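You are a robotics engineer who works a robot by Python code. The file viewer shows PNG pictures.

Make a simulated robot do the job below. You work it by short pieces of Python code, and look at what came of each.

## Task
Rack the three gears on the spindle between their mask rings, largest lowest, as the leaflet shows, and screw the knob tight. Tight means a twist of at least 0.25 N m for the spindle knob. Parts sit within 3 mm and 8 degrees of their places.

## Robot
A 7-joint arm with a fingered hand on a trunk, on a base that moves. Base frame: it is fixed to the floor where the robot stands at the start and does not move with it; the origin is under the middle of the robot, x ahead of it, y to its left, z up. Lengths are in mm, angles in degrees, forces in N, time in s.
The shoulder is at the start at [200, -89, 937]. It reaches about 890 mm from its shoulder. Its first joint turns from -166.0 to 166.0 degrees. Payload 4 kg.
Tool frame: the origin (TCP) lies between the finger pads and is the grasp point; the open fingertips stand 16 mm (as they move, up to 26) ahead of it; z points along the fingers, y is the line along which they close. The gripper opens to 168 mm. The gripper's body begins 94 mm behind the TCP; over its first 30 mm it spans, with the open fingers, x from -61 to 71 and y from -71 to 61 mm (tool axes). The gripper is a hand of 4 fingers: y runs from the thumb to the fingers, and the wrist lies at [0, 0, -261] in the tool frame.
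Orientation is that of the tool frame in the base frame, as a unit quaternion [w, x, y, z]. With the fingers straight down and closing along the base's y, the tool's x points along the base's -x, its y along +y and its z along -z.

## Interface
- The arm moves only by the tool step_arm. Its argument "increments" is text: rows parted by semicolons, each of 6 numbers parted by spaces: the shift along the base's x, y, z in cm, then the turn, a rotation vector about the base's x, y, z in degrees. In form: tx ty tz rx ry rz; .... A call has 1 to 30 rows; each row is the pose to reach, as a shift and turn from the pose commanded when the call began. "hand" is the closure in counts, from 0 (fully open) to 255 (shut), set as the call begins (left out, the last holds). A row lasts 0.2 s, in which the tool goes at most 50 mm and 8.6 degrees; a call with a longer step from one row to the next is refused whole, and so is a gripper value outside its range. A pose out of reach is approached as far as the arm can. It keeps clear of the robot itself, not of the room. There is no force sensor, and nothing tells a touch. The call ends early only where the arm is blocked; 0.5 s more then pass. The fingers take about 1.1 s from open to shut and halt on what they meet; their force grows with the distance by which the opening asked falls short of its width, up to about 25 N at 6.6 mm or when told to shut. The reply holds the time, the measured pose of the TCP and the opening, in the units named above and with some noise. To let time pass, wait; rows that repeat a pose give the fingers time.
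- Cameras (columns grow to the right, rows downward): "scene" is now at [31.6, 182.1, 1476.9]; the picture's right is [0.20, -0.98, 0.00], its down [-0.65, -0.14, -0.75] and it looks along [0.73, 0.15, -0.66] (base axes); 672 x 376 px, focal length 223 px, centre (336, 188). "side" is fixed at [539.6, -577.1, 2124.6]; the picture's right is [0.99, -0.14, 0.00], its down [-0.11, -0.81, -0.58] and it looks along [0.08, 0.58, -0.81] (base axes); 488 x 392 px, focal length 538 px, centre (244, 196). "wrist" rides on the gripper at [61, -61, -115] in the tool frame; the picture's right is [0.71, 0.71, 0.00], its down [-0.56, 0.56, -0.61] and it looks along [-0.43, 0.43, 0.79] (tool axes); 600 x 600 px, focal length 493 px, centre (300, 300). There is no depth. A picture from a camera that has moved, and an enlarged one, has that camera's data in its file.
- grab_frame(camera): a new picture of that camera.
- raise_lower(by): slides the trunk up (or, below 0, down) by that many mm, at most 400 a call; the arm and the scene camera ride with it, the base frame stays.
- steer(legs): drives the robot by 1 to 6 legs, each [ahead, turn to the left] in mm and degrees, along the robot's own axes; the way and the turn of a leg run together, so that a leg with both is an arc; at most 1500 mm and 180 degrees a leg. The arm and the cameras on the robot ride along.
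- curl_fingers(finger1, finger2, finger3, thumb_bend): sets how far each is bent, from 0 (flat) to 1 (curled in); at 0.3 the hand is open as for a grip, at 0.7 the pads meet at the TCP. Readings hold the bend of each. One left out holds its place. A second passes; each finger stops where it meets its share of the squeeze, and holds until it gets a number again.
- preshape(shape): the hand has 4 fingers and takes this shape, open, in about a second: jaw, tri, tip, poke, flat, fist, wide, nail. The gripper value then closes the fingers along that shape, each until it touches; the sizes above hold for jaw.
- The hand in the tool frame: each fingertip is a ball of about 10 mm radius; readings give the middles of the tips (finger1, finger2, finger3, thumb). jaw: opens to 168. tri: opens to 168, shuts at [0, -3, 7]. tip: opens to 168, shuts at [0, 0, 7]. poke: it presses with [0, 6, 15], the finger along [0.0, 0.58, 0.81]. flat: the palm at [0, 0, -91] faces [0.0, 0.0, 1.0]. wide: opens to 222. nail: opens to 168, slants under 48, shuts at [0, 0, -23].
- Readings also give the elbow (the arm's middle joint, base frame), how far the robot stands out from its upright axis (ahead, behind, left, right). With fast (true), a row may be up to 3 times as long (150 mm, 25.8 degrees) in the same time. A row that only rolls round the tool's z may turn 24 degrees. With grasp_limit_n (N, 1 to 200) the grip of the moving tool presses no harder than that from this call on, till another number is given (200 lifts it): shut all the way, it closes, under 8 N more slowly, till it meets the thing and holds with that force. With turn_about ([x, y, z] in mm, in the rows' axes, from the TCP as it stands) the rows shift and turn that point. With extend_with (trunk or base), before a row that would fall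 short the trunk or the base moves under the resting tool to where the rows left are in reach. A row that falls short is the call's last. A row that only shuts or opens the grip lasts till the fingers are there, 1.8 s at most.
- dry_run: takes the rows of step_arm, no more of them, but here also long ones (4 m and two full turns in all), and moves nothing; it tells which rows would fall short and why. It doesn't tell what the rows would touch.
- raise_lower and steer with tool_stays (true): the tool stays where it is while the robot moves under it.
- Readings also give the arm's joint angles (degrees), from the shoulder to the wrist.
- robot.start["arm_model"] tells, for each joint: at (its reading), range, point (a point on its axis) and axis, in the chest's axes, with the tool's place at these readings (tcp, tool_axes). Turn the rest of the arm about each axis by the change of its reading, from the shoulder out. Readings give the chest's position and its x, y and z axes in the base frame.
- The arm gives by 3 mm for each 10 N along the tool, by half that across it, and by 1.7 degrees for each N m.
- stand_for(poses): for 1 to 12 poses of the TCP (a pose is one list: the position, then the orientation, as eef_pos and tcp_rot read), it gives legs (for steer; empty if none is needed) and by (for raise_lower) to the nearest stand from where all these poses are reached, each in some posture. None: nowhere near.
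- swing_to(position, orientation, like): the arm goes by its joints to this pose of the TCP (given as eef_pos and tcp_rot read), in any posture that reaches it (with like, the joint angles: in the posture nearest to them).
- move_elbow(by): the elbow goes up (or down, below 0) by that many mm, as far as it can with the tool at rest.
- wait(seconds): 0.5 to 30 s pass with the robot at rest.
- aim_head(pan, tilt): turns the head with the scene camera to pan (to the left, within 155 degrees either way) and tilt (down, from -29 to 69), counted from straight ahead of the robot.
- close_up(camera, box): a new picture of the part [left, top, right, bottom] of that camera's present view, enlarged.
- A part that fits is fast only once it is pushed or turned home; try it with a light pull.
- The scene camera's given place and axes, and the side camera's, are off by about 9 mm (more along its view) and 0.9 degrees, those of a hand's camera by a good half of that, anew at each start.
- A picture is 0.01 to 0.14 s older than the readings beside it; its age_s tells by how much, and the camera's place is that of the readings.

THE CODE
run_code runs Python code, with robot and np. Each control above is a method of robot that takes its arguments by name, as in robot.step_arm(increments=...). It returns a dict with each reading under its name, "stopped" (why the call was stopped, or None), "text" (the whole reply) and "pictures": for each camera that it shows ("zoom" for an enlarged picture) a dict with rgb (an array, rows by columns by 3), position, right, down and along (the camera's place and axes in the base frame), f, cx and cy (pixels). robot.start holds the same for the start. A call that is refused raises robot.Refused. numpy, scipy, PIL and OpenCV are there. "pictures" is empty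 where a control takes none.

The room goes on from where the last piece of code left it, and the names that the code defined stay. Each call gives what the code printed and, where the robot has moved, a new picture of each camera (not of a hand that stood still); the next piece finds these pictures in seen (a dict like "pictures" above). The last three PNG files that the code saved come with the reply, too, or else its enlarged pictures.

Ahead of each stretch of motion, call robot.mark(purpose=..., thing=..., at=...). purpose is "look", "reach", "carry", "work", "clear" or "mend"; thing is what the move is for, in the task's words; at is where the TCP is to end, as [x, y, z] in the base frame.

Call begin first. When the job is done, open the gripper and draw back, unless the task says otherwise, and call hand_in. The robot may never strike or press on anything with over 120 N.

Request:
begin()

```text
The code runs in /workdir/runs/start0.
time: 0.0
eef_pos: [462.5, 4.3, 988.4]
tcp_rot: [0.0, 0.0, 1.0, 0.0]
width: 168.0
shape: jaw
bend: [0.3, 0.3, 0.3, 0.3]
fingertips: [[93.6, 0.3, 7.2], [0.2, 93.1, 6.7], [-93.7, -0.5, 6.2], [0.3, -92.3, 6.8]]
joint angles: [32.5, -52.1, -9.6, 113.2, 0.0, 76.3, -70.4]
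elbow: [191.7, -90.3, 1280.6]
trunk travel left (down, up): [-501.0, 89.0]
robot x, y, heading: [2.4, -1.6, -0.1]
stands out: [567.0, 255.0, 267.0, 267.0]
chest position: [-0.6, -0.9, 1017.4]
chest axes: [[1.0, 0.0, 0.0], [0.0, 1.0, 0.0], [0.0, 0.0, 1.0]]
head pan, tilt: [11.8, 41.5]
at 0 s; pictures: scene, wrist, side
```

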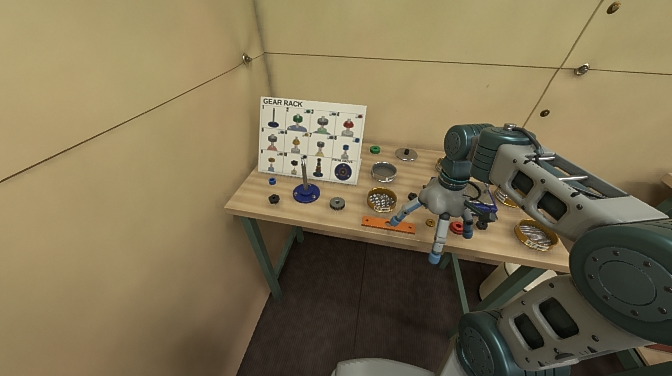

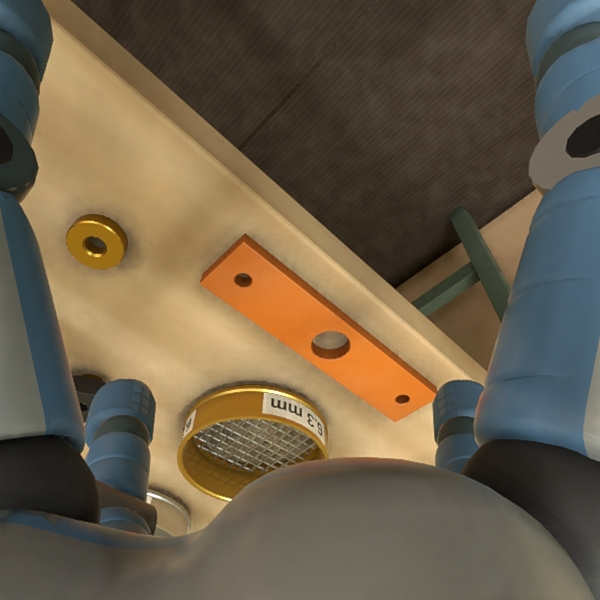

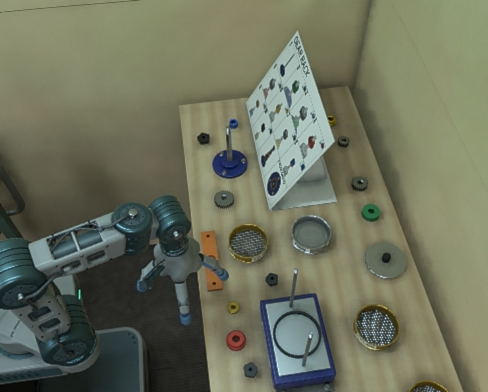

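```python
from PIL import Image
def save(p,name,scale=1):
    im=Image.fromarray(np.asarray(p['rgb']).astype(np.uint8))
    if scale!=1: im=im.resize((int(im.width*scale),int(im.height*scale)),Image.LANCZOS)
    im.save(name)
r=robot.close_up(camera='scene',box=[250,90,375,195])
print(r['text']); z=r['pictures']['zoom']; print(z['rgb'].shape); save(z,'a.png')
print(robot.start.keys()); print(robot.start['arm_model'])
```

```text
3.58 times; it has an f, cx and cy of its own
(376, 672, 3)
dict_keys(['stopped', 'text', 'time', 'eef_pos', 'tcp_rot', 'width', 'shape', 'bend', 'fingertips', 'joint angles', 'elbow', 'trunk travel left (down, up)', 'robot x, y, heading', 'stands out', 'chest position', 'chest axes', 'head pan, tilt', 'pictures', 'arm_model'])
{'at': [32.53, -52.13, -9.56, 113.22, -0.01, 76.34, -70.39], 'range': [[-164.0, 164.0], [-135.0, 135.0], [-84.0, 118.0], [2.0, 147.0], [-84.0, 84.0], [-115.0, 115.0], [-172.0, 172.0]], 'point': [[60.0, 0.0, -159.7], [199.9, -89.3, -79.7], [199.9, -89.3, 0.1], [192.3, -92.0, 264.7], [393.9, -20.2, 249.6], [462.5, 4.2, 232.0], [462.5, 4.2, 162.0]], 'axis': [[0.0, 0.0, -1.0], [0.0, 0.0, -1.0], [-0.3354, 0.9421, 0.0], [-0.3354, 0.9421, 0.0], [-0.2225, -0.0792, -0.9717], [-0.3355, 0.942, 0.0001], [-0.0001, 0.0, -1.0]], 'slides': [False, False, False, False, False, False, False], 'tcp': [462.5, 4.2, -28.8], 'tool_axes': [[-1.0, 0.0, 0.0001], [0.0, 1.0, 0.0], [-0.0001, 0.0, -1.0]]}
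at 0 s; pictures: a.png
```

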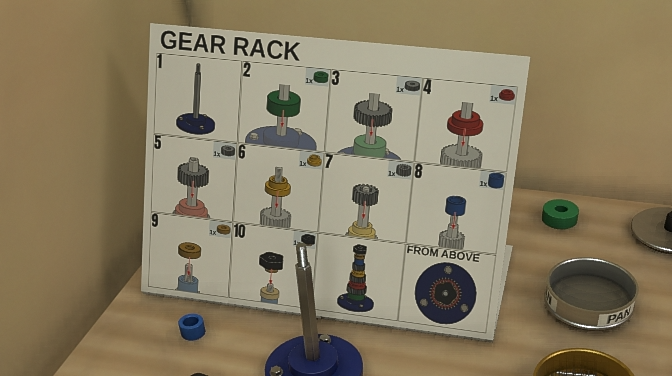

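```python
def cu(cam,box,name,scale=1):
    r=robot.close_up(camera=cam,box=box); z=r['pictures']['zoom']; save(z,name,scale); print(r['text']); return z
z1=cu('scene',[256,100,316,140],'a.png',2)
z2=cu('scene',[308,104,368,144],'b.png',2)
z3=cu('scene',[256,125,316,162],'c.png',2)
```

```text
9.40 times; it has an f, cx and cy of its own
9.40 times; it has an f, cx and cy of its own
10.16 times; it has an f, cx and cy of its own
at 0 s; pictures: a.png, b.png, c.png
```

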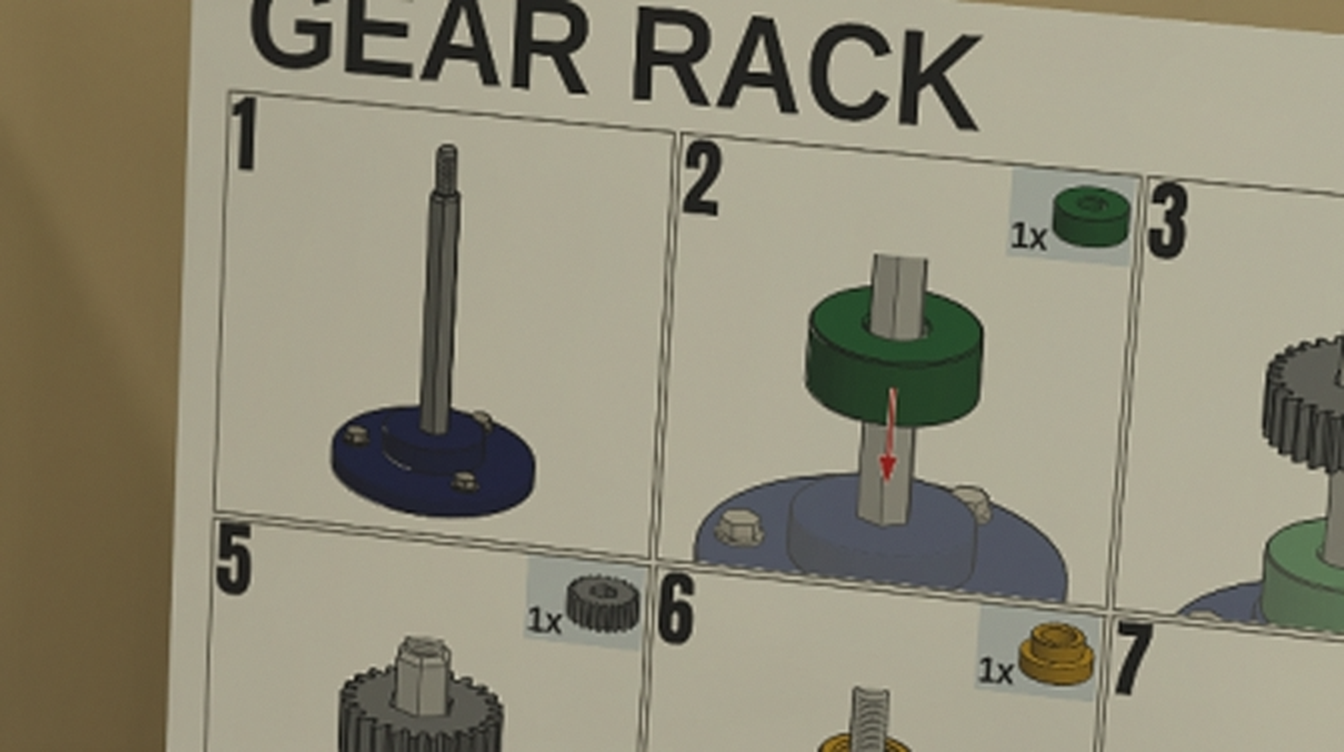

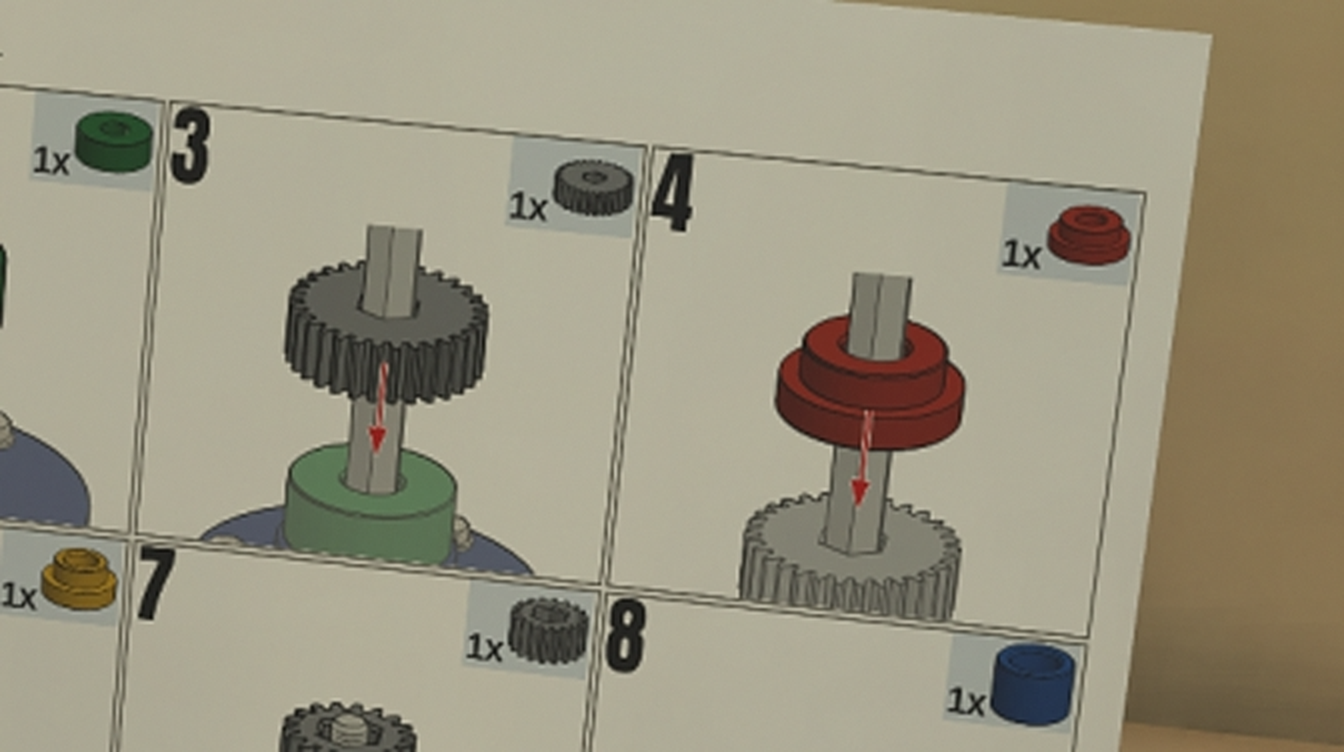

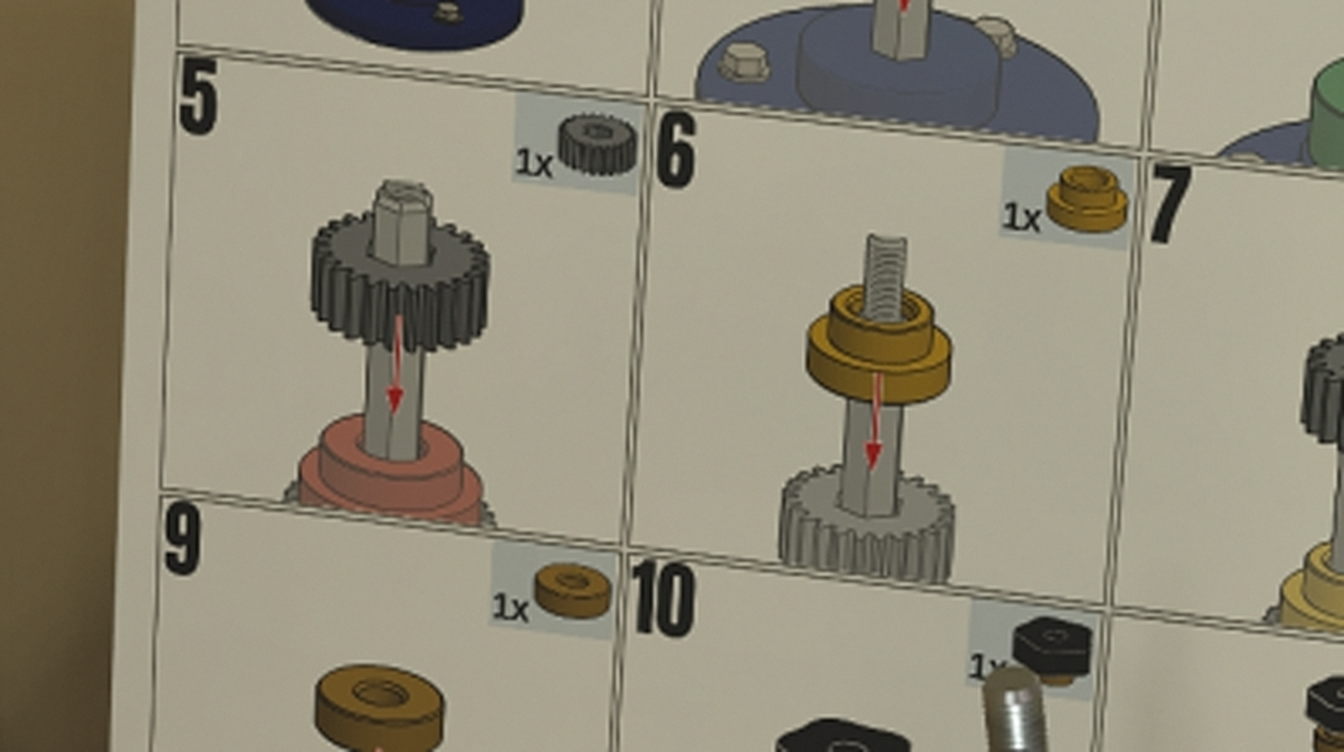

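```python
z1=cu('scene',[304,128,364,165],'a.png',2)
z2=cu('scene',[256,148,316,185],'b.png',2)
z3=cu('scene',[302,150,362,187],'c.png',2)
```

```text
10.16 times; it has an f, cx and cy of its own
10.16 times; it has an f, cx and cy of its own
10.16 times; it has an f, cx and cy of its own
at 0 s; pictures: a.png, b.png, c.png
```

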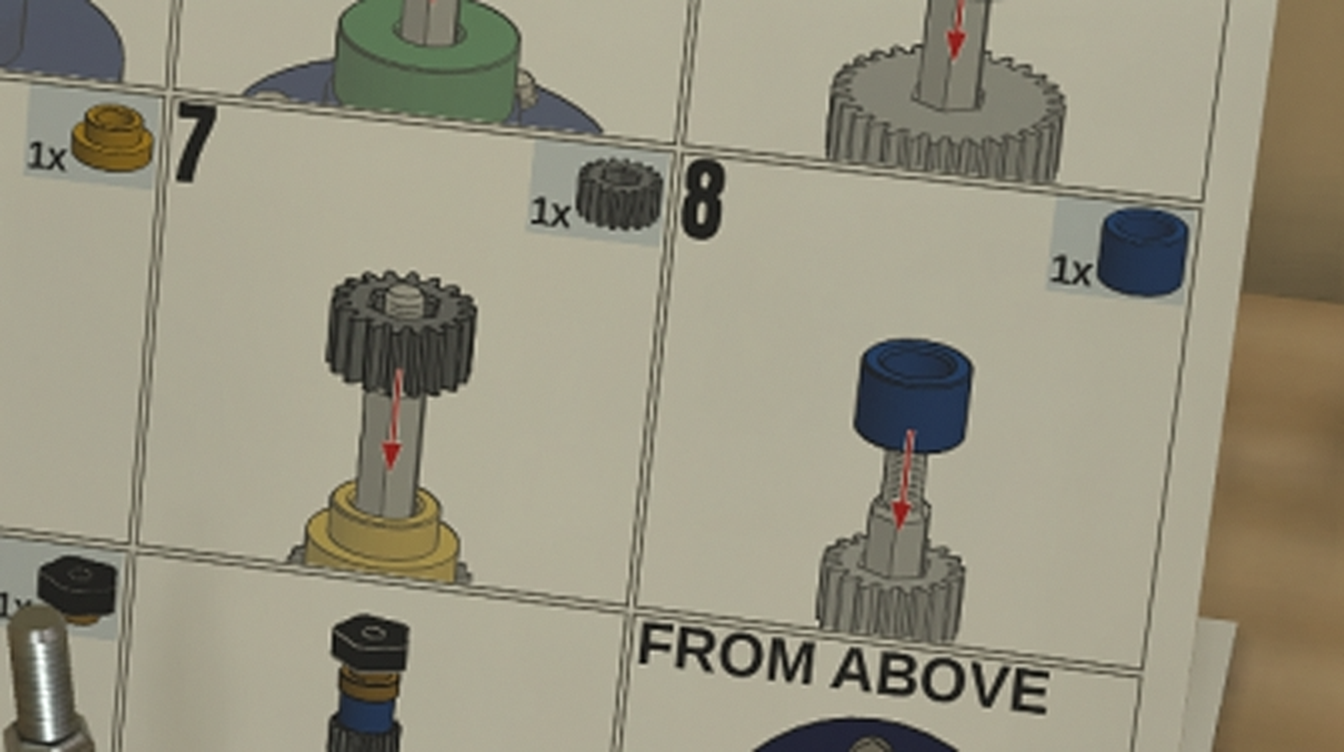

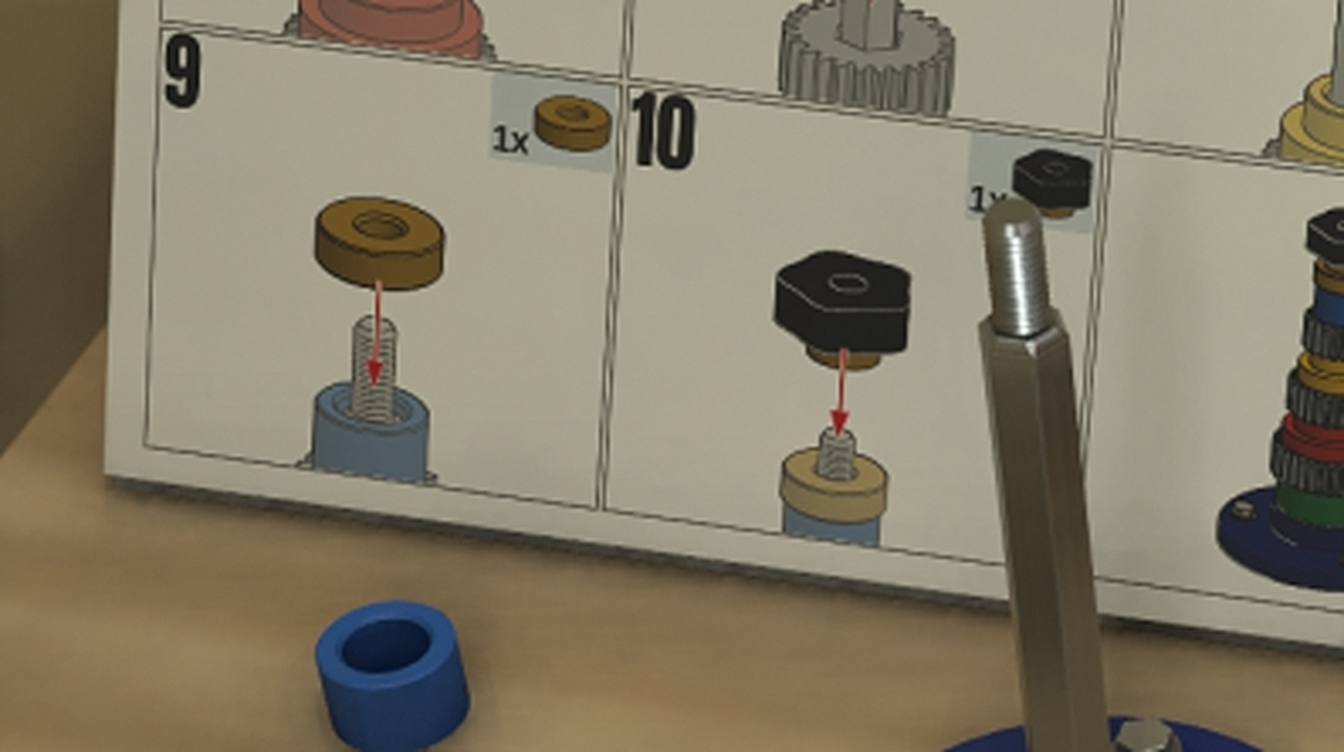

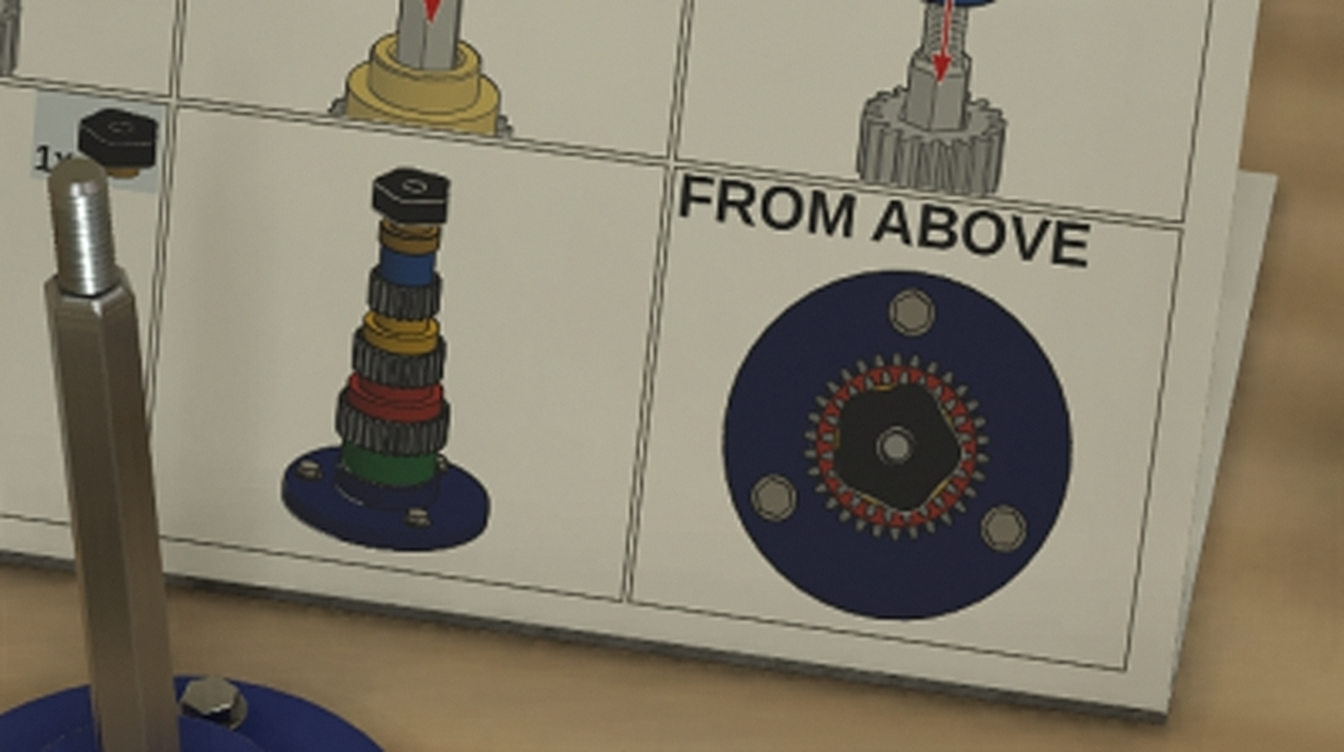

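```python
z1=cu('side',[170,95,290,215],'a.png',2)
z2=cu('side',[300,100,420,240],'b.png',2)
z3=cu('side',[190,250,350,392],'c.png',2)
```

```text
3.27 times; it has an f, cx and cy of its own
2.80 times; it has an f, cx and cy of its own
2.76 times; it has an f, cx and cy of its own
at 0 s; pictures: a.png, b.png, c.png
```

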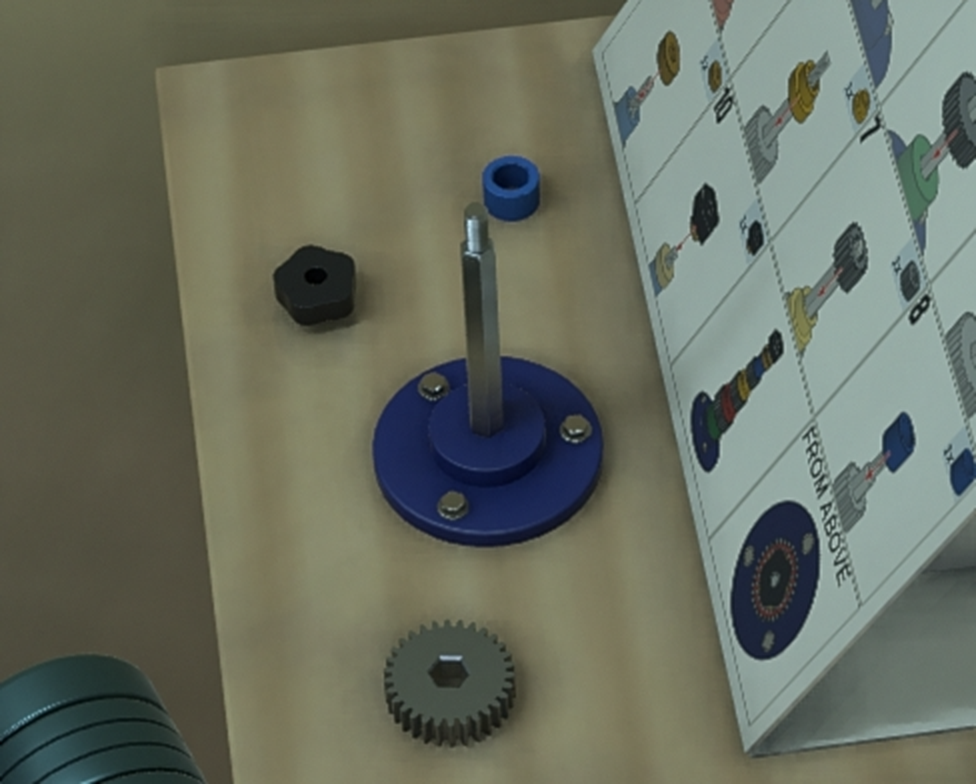

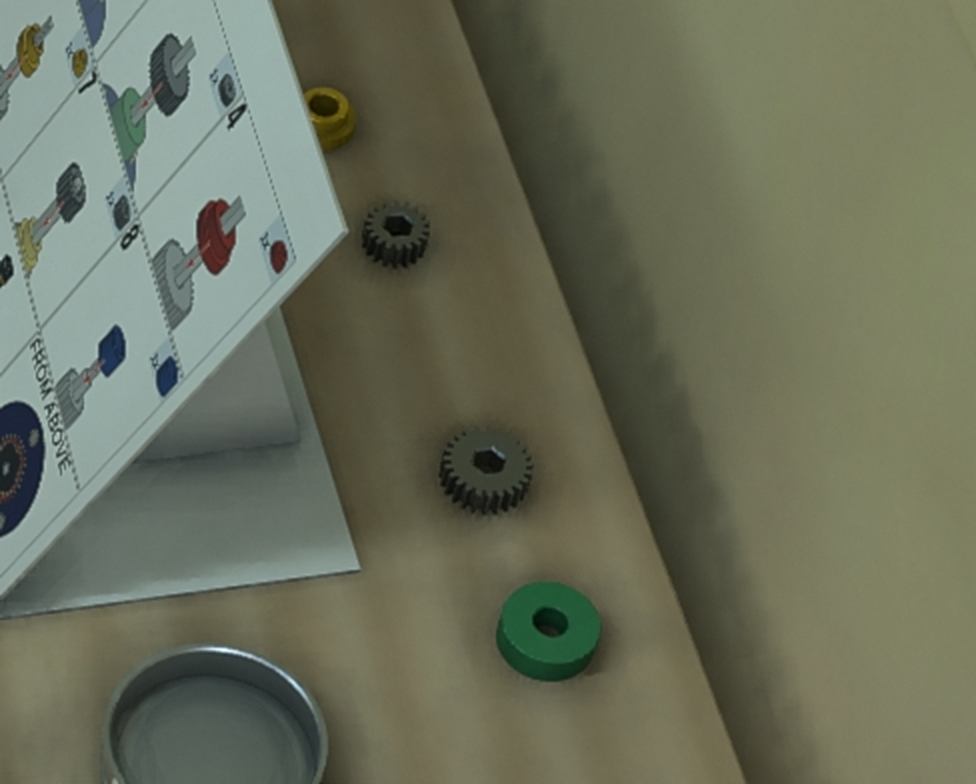

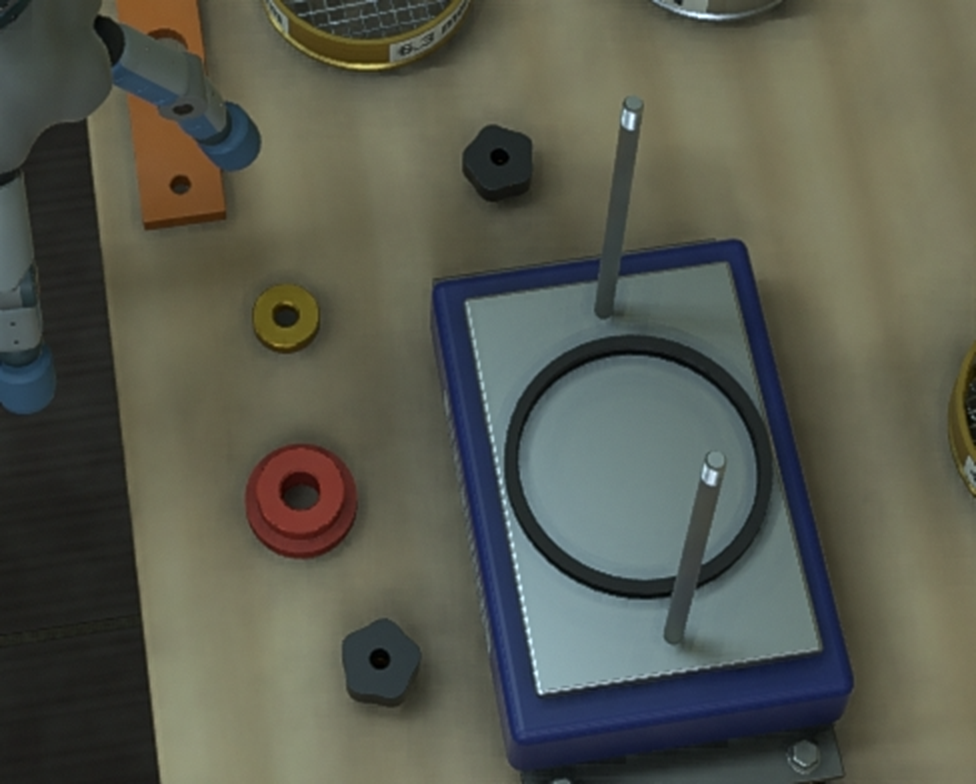

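```python
z1=cu('scene',[258,170,348,220],'a.png',2)
z2=cu('scene',[410,200,500,250],'b.png',2)
z3=cu('scene',[340,130,500,220],'c.png',2)
for k,p in robot.start['pictures'].items(): print(k,{a:(np.round(b,4).tolist()) for a,b in p.items() if a!='rgb'})
```

```text
7.47 times; it has an f, cx and cy of its own
7.47 times; it has an f, cx and cy of its own
4.18 times; it has an f, cx and cy of its own
scene {'position': [31.6, 182.1, 1476.9], 'right': [0.2039, -0.979, 0.0], 'down': [-0.6488, -0.1351, -0.7489], 'along': [0.7332, 0.1527, -0.6627], 'f': 223.2, 'cx': 336.0, 'cy': 188.0, 'age_s': 0.047}
wrist {'position': [404.1, -55.2, 1103.4], 'right': [-0.7078, 0.7064, 0.0001], 'down': [0.557, 0.5579, 0.6153], 'along': [0.4346, 0.4355, -0.7884], 'f': 493.0, 'cx': 300.0, 'cy': 300.0, 'age_s': 0.05}
side {'position': [539.6, -577.1, 2124.6], 'right': [0.9905, -0.1374, 0.0], 'down': [-0.1118, -0.8061, -0.5811], 'along': [0.0798, 0.5756, -0.8138], 'f': 538.5, 'cx': 244.0, 'cy': 196.0, 'age_s': 0.046}
at 0 s; pictures: a.png, b.png, c.png
```

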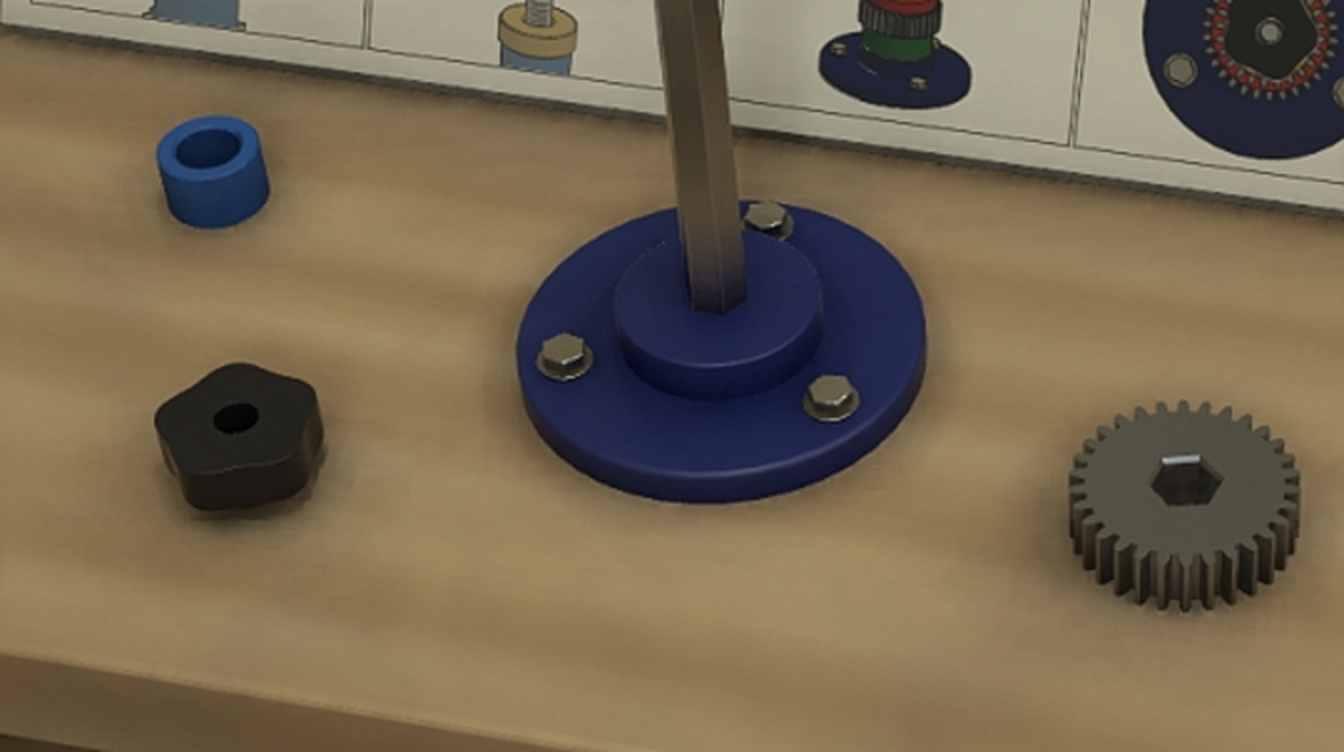

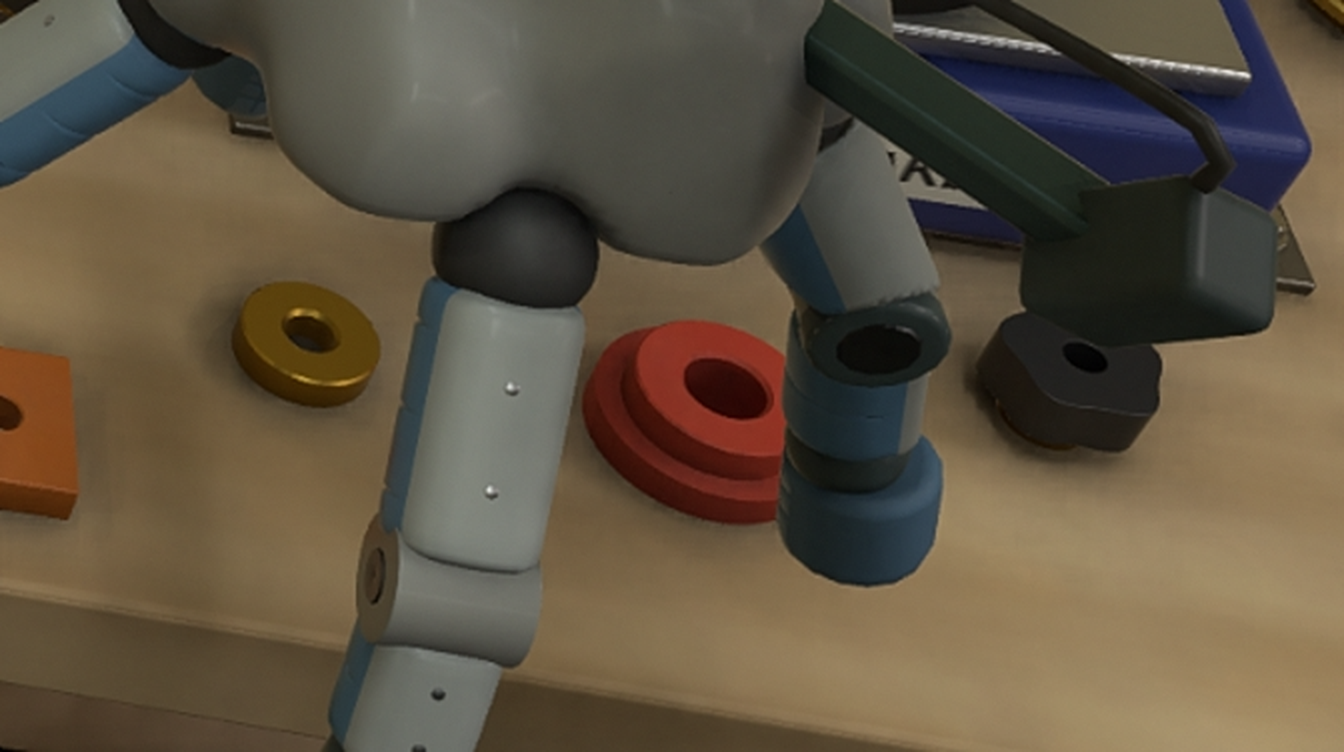

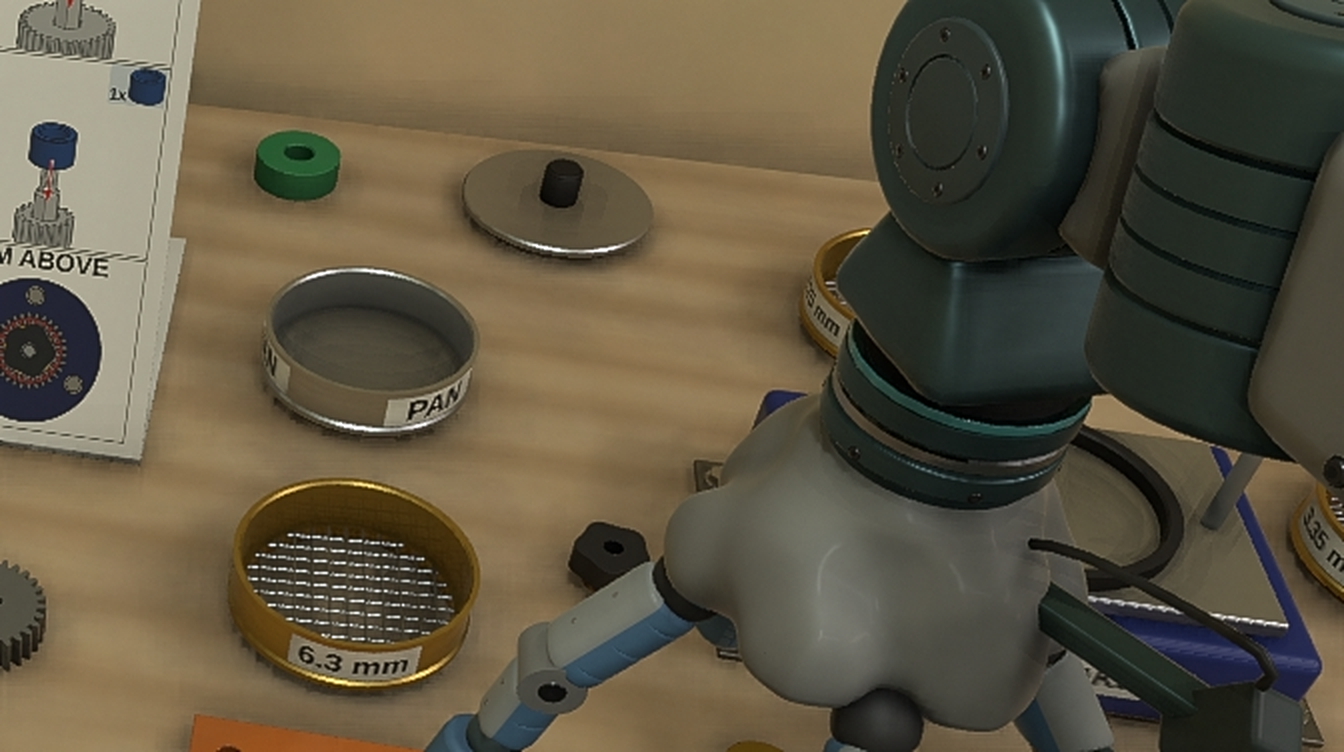

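```python
from scipy.spatial.transform import Rotation as Ro
from scipy.optimize import least_squares
import cv2
np.set_printoptions(precision=2,suppress=True,linewidth=150)
def ray(p,u,v):
    d=np.array(p['along'])+np.array(p['right'])*(u-p['cx'])/p['f']+np.array(p['down'])*(v-p['cy'])/p['f']
    return np.array(p['position'],float),d/np.linalg.norm(d)
def onz(p,u,v,z):
    o,d=ray(p,u,v); return o+d*(z-o[2])/d[2]
def proj(p,X):
    X=np.asarray(X,float)-np.array(p['position']); a=X@np.array(p['along'])
    return np.stack([p['cx']+p['f']*(X@np.array(p['right']))/a,p['cy']+p['f']*(X@np.array(p['down']))/a],-1)
def tri(rs):
    A=np.zeros((3,3));b=np.zeros(3)
    for o,d in rs:
        M=np.eye(3)-np.outer(d,d);A+=M;b+=M@o
    X=np.linalg.solve(A,b)
    return X,[round(float(np.linalg.norm(np.cross(X-o,d))),1) for o,d in rs]
def CU(cam,box): return robot.close_up(camera=cam,box=box)['pictures']['zoom']
sA=CU('scene',[258,170,348,220]); sB=CU('scene',[410,200,500,250]); sC=CU('scene',[340,130,500,220]); sD=CU('scene',[256,148,316,185])
dA=CU('side',[170,95,290,215]); dB=CU('side',[300,100,420,240]); dC=CU('side',[190,250,350,392])
pts={'blue':((sA,209,147),(dA,511,176)),'knob':((sA,236,417),(dA,316,275)),'big':((sA,1186,481),(dA,449,672)),
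'boltL':((sA,564,348),(dA,433,383)),'boltB':((sA,766,213),(dA,575,426)),'boltF':((sA,831,388),(dA,452,502)),
'tip':((sD,1012,213),(dA,475,210)),'washer':((sB,310,330),(dC,286,315)),'red':((sB,728,387),(dC,300,490)),'knob3':((sB,1085,357),(dC,380,658)),
'green':((sC,298,152),(dB,549,621)),'knob2':((sC,613,547),(dC,499,157)),'boardcorner':((sC,141,458),(dA,748,750))}
for k,v in pts.items():
    print(k,tri([ray(p,u/2,w/2) for p,u,w in v]))
print({a:b for a,b in sA.items() if a!='rgb'})
```

```text
blue (array([667.26, 579.21, 897.23]), [2.8, 2.8])
knob (array([569.48, 528.93, 897.34]), [2.6, 2.6])
big (array([604.03, 296.13, 891.44]), [0.3, 0.3])
boltL (array([616.34, 460.59, 891.6 ]), [2.1, 2.1])
boltB (array([676.85, 424.85, 893.27]), [1.8, 1.8])
boltF (array([616.71, 389.88, 891.55]), [1.3, 1.3])
tip (array([ 634.62,  422.88, 1044.31]), [2.0, 2.0])
washer (array([586.68, -32.45, 883.1 ]), [3.9, 3.9])
red (array([ 581.12, -117.74,  892.39]), [5.1, 5.1])
knob3 (array([ 603.75, -195.13,  896.01]), [5.9, 5.9])
green (array([995.53, 188.51, 901.84]), [1.8, 1.8])
knob2 (array([692.86,  24.67, 898.  ]), [3.1, 3.1])
boardcorner (array([725.15, 242.27, 884.02]), [1.4, 1.4])
{'position': array([  31.6,  182.1, 1476.9]), 'right': array([ 0.2 , -0.98,  0.  ]), 'down': array([-0.65, -0.14, -0.75]), 'along': array([ 0.73,  0.15, -0.66]), 'f': 1666.4, 'cx': 582.4, 'cy': 135.7, 'age_s': 0.047}
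at 0 s; pictures: 019_zoom.png, 020_zoom.png, 021_zoom.png
```

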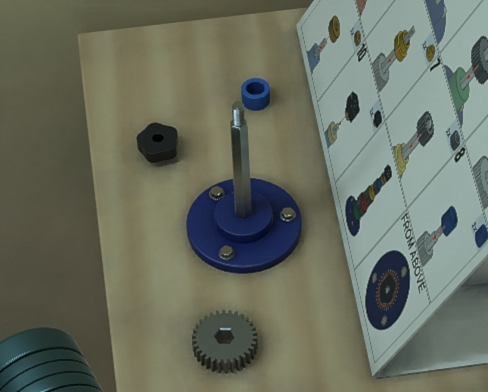

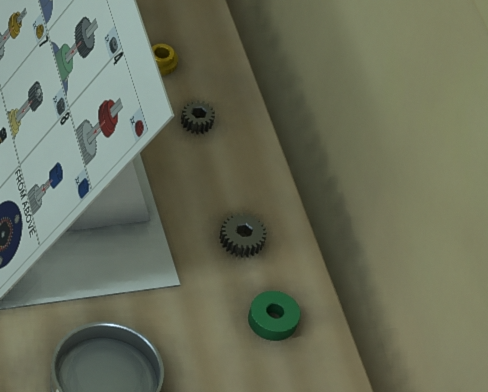

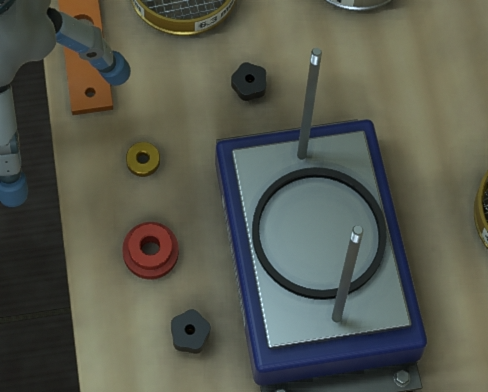

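```python
S0=robot.grab_frame(camera='scene')['pictures']['scene']; D0=robot.grab_frame(camera='side')['pictures']['side']
sE=CU('scene',[250,90,375,195])
print('board TR',tri([ray(sE,529,57),ray(dB,346/2,231/2)]))
dE=CU('side',[230,20,370,132]); save(dE,'a.png',2)
print('board TL',tri([ray(sE,151,23),ray(D0,297.5,31)]))
print('board BL',tri([ray(sE,141,292),ray(dA,594/2,52/2)]))
for k,(u,v,z) in {'yellow':(324,104,897),'small':(398,226,897),'mid':(489,460,897),'green':(549,621,897),'stand corner':(360,570,880),'stand edge':(281,310,880),'tableedge':(455,0,878),'tableedge2':(745,780,878)}.items(): print(k,onz(dB,u/2,v/2,z))
for u,v in [(180,105),(349,87),(210,391)]: print(onz(D0,u,v,877))
save(S0,'b.png',2); save(D0,'c.png',2)
```

```text
board TR (array([ 871.95,  240.44, 1151.54]), [0.3, 0.3])
board TL (array([ 863.87,  660.71, 1156.36]), [3.6, 3.6])
board BL (array([719.76, 669.17, 884.96]), [3.6, 3.6])
yellow [968.9  548.18 897.  ]
small [987.73 454.48 897.  ]
mid [995.04 293.76 897.  ]
green [998.34 193.49 897.  ]
stand corner [918.91 247.29 880.  ]
stand edge [917.23 419.1  880.  ]
tableedge [1070.14  636.16  878.  ]
tableedge2 [1073.57  103.05  878.  ]
[506.43 692.38 877.  ]
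[1069.27  698.81  877.  ]
[ 511.31 -220.96  877.  ]
at 0 s; pictures: a.png, b.png, c.png
```

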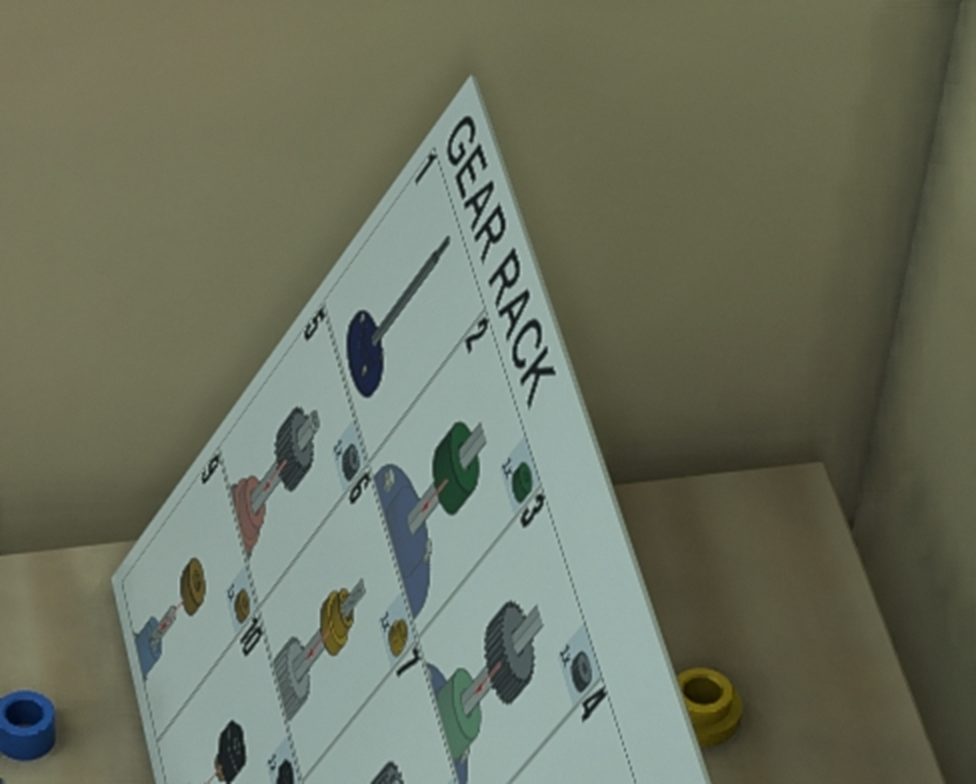

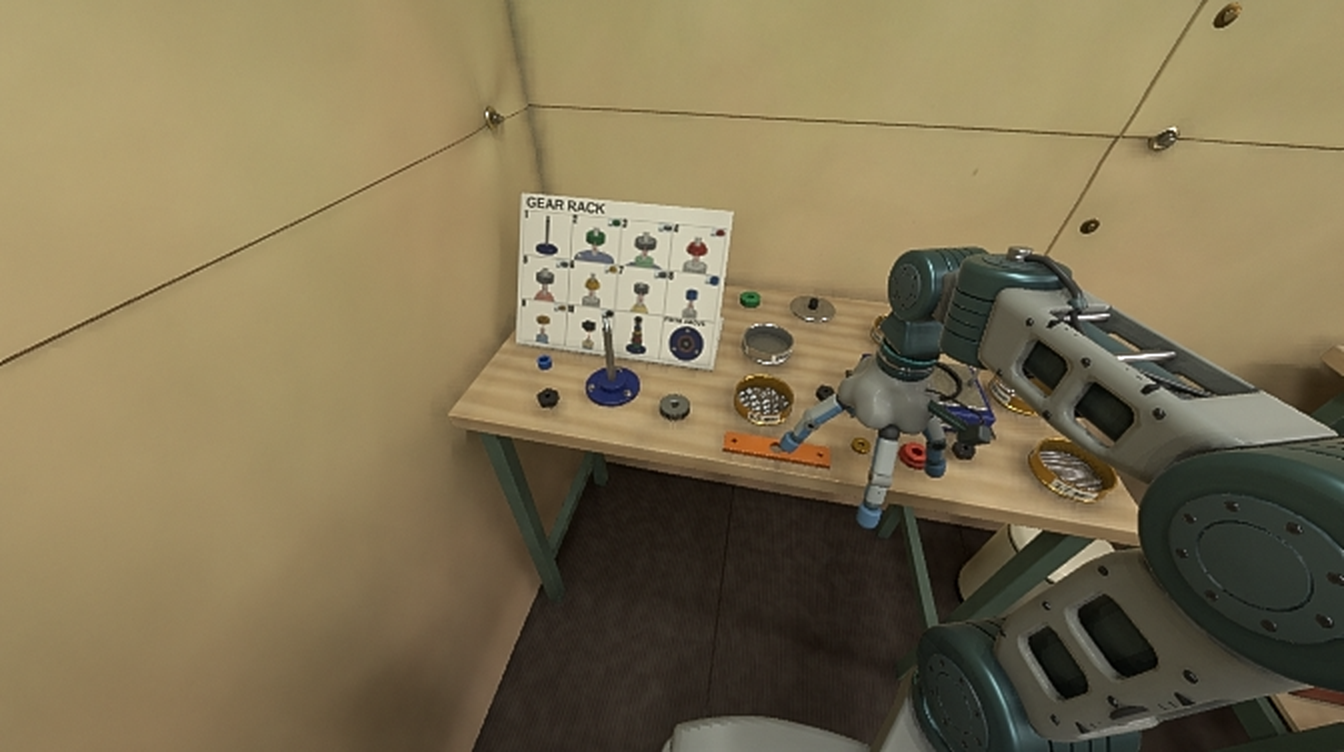

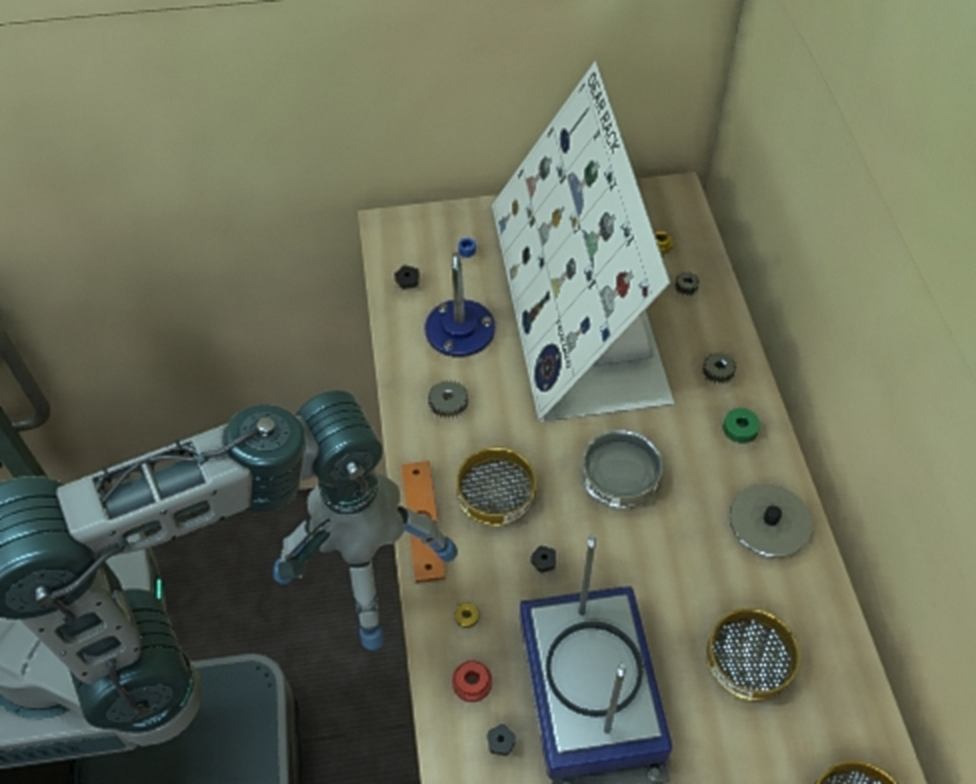

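```python
dR=CU('side',[0,180,240,392]); save(dR,'a.png',2.5)
dW=CU('side',[80,185,230,330]); save(dW,'b.png',2)
Qd=[0,0,1,0]
for nm,P in {'yellow':[969,548,897],'small':[988,454,897],'mid':[995,294,897],'green':[997,190,897],'spindle':[636,424,1080],'red':[581,-118,897]}.items():
    r=robot.stand_for(poses=[P+Qd]); print(nm,r['text'])
print(robot.stand_for(poses=[P+Qd for P in [[969,548,897],[988,454,897],[995,294,897],[997,190,897],[636,424,1080],[636,424,920],[581,-118,897]]])['text'])
```

```text
yellow legs: [[0.0, 29.7], [604.7, 0.0], [0.0, -14.7]]
by: -100.0
small legs: [[0.0, 39.8], [585.8, 0.0], [0.0, -39.8]]
by: -100.0
mid legs: [[0.0, 26.6], [503.1, 0.0], [0.0, -26.6]]
by: -100.0
green legs: [[0.0, 18.4], [474.3, 0.0], [0.0, -18.4]]
by: -100.0
spindle legs: [[0.0, 53.1], [375.0, 0.0], [0.0, -53.1]]
by: 0.0
red legs: []
by: 0.0
legs: None
by: None
at 0 s; pictures: scene, wrist, side, a.png, b.png
```

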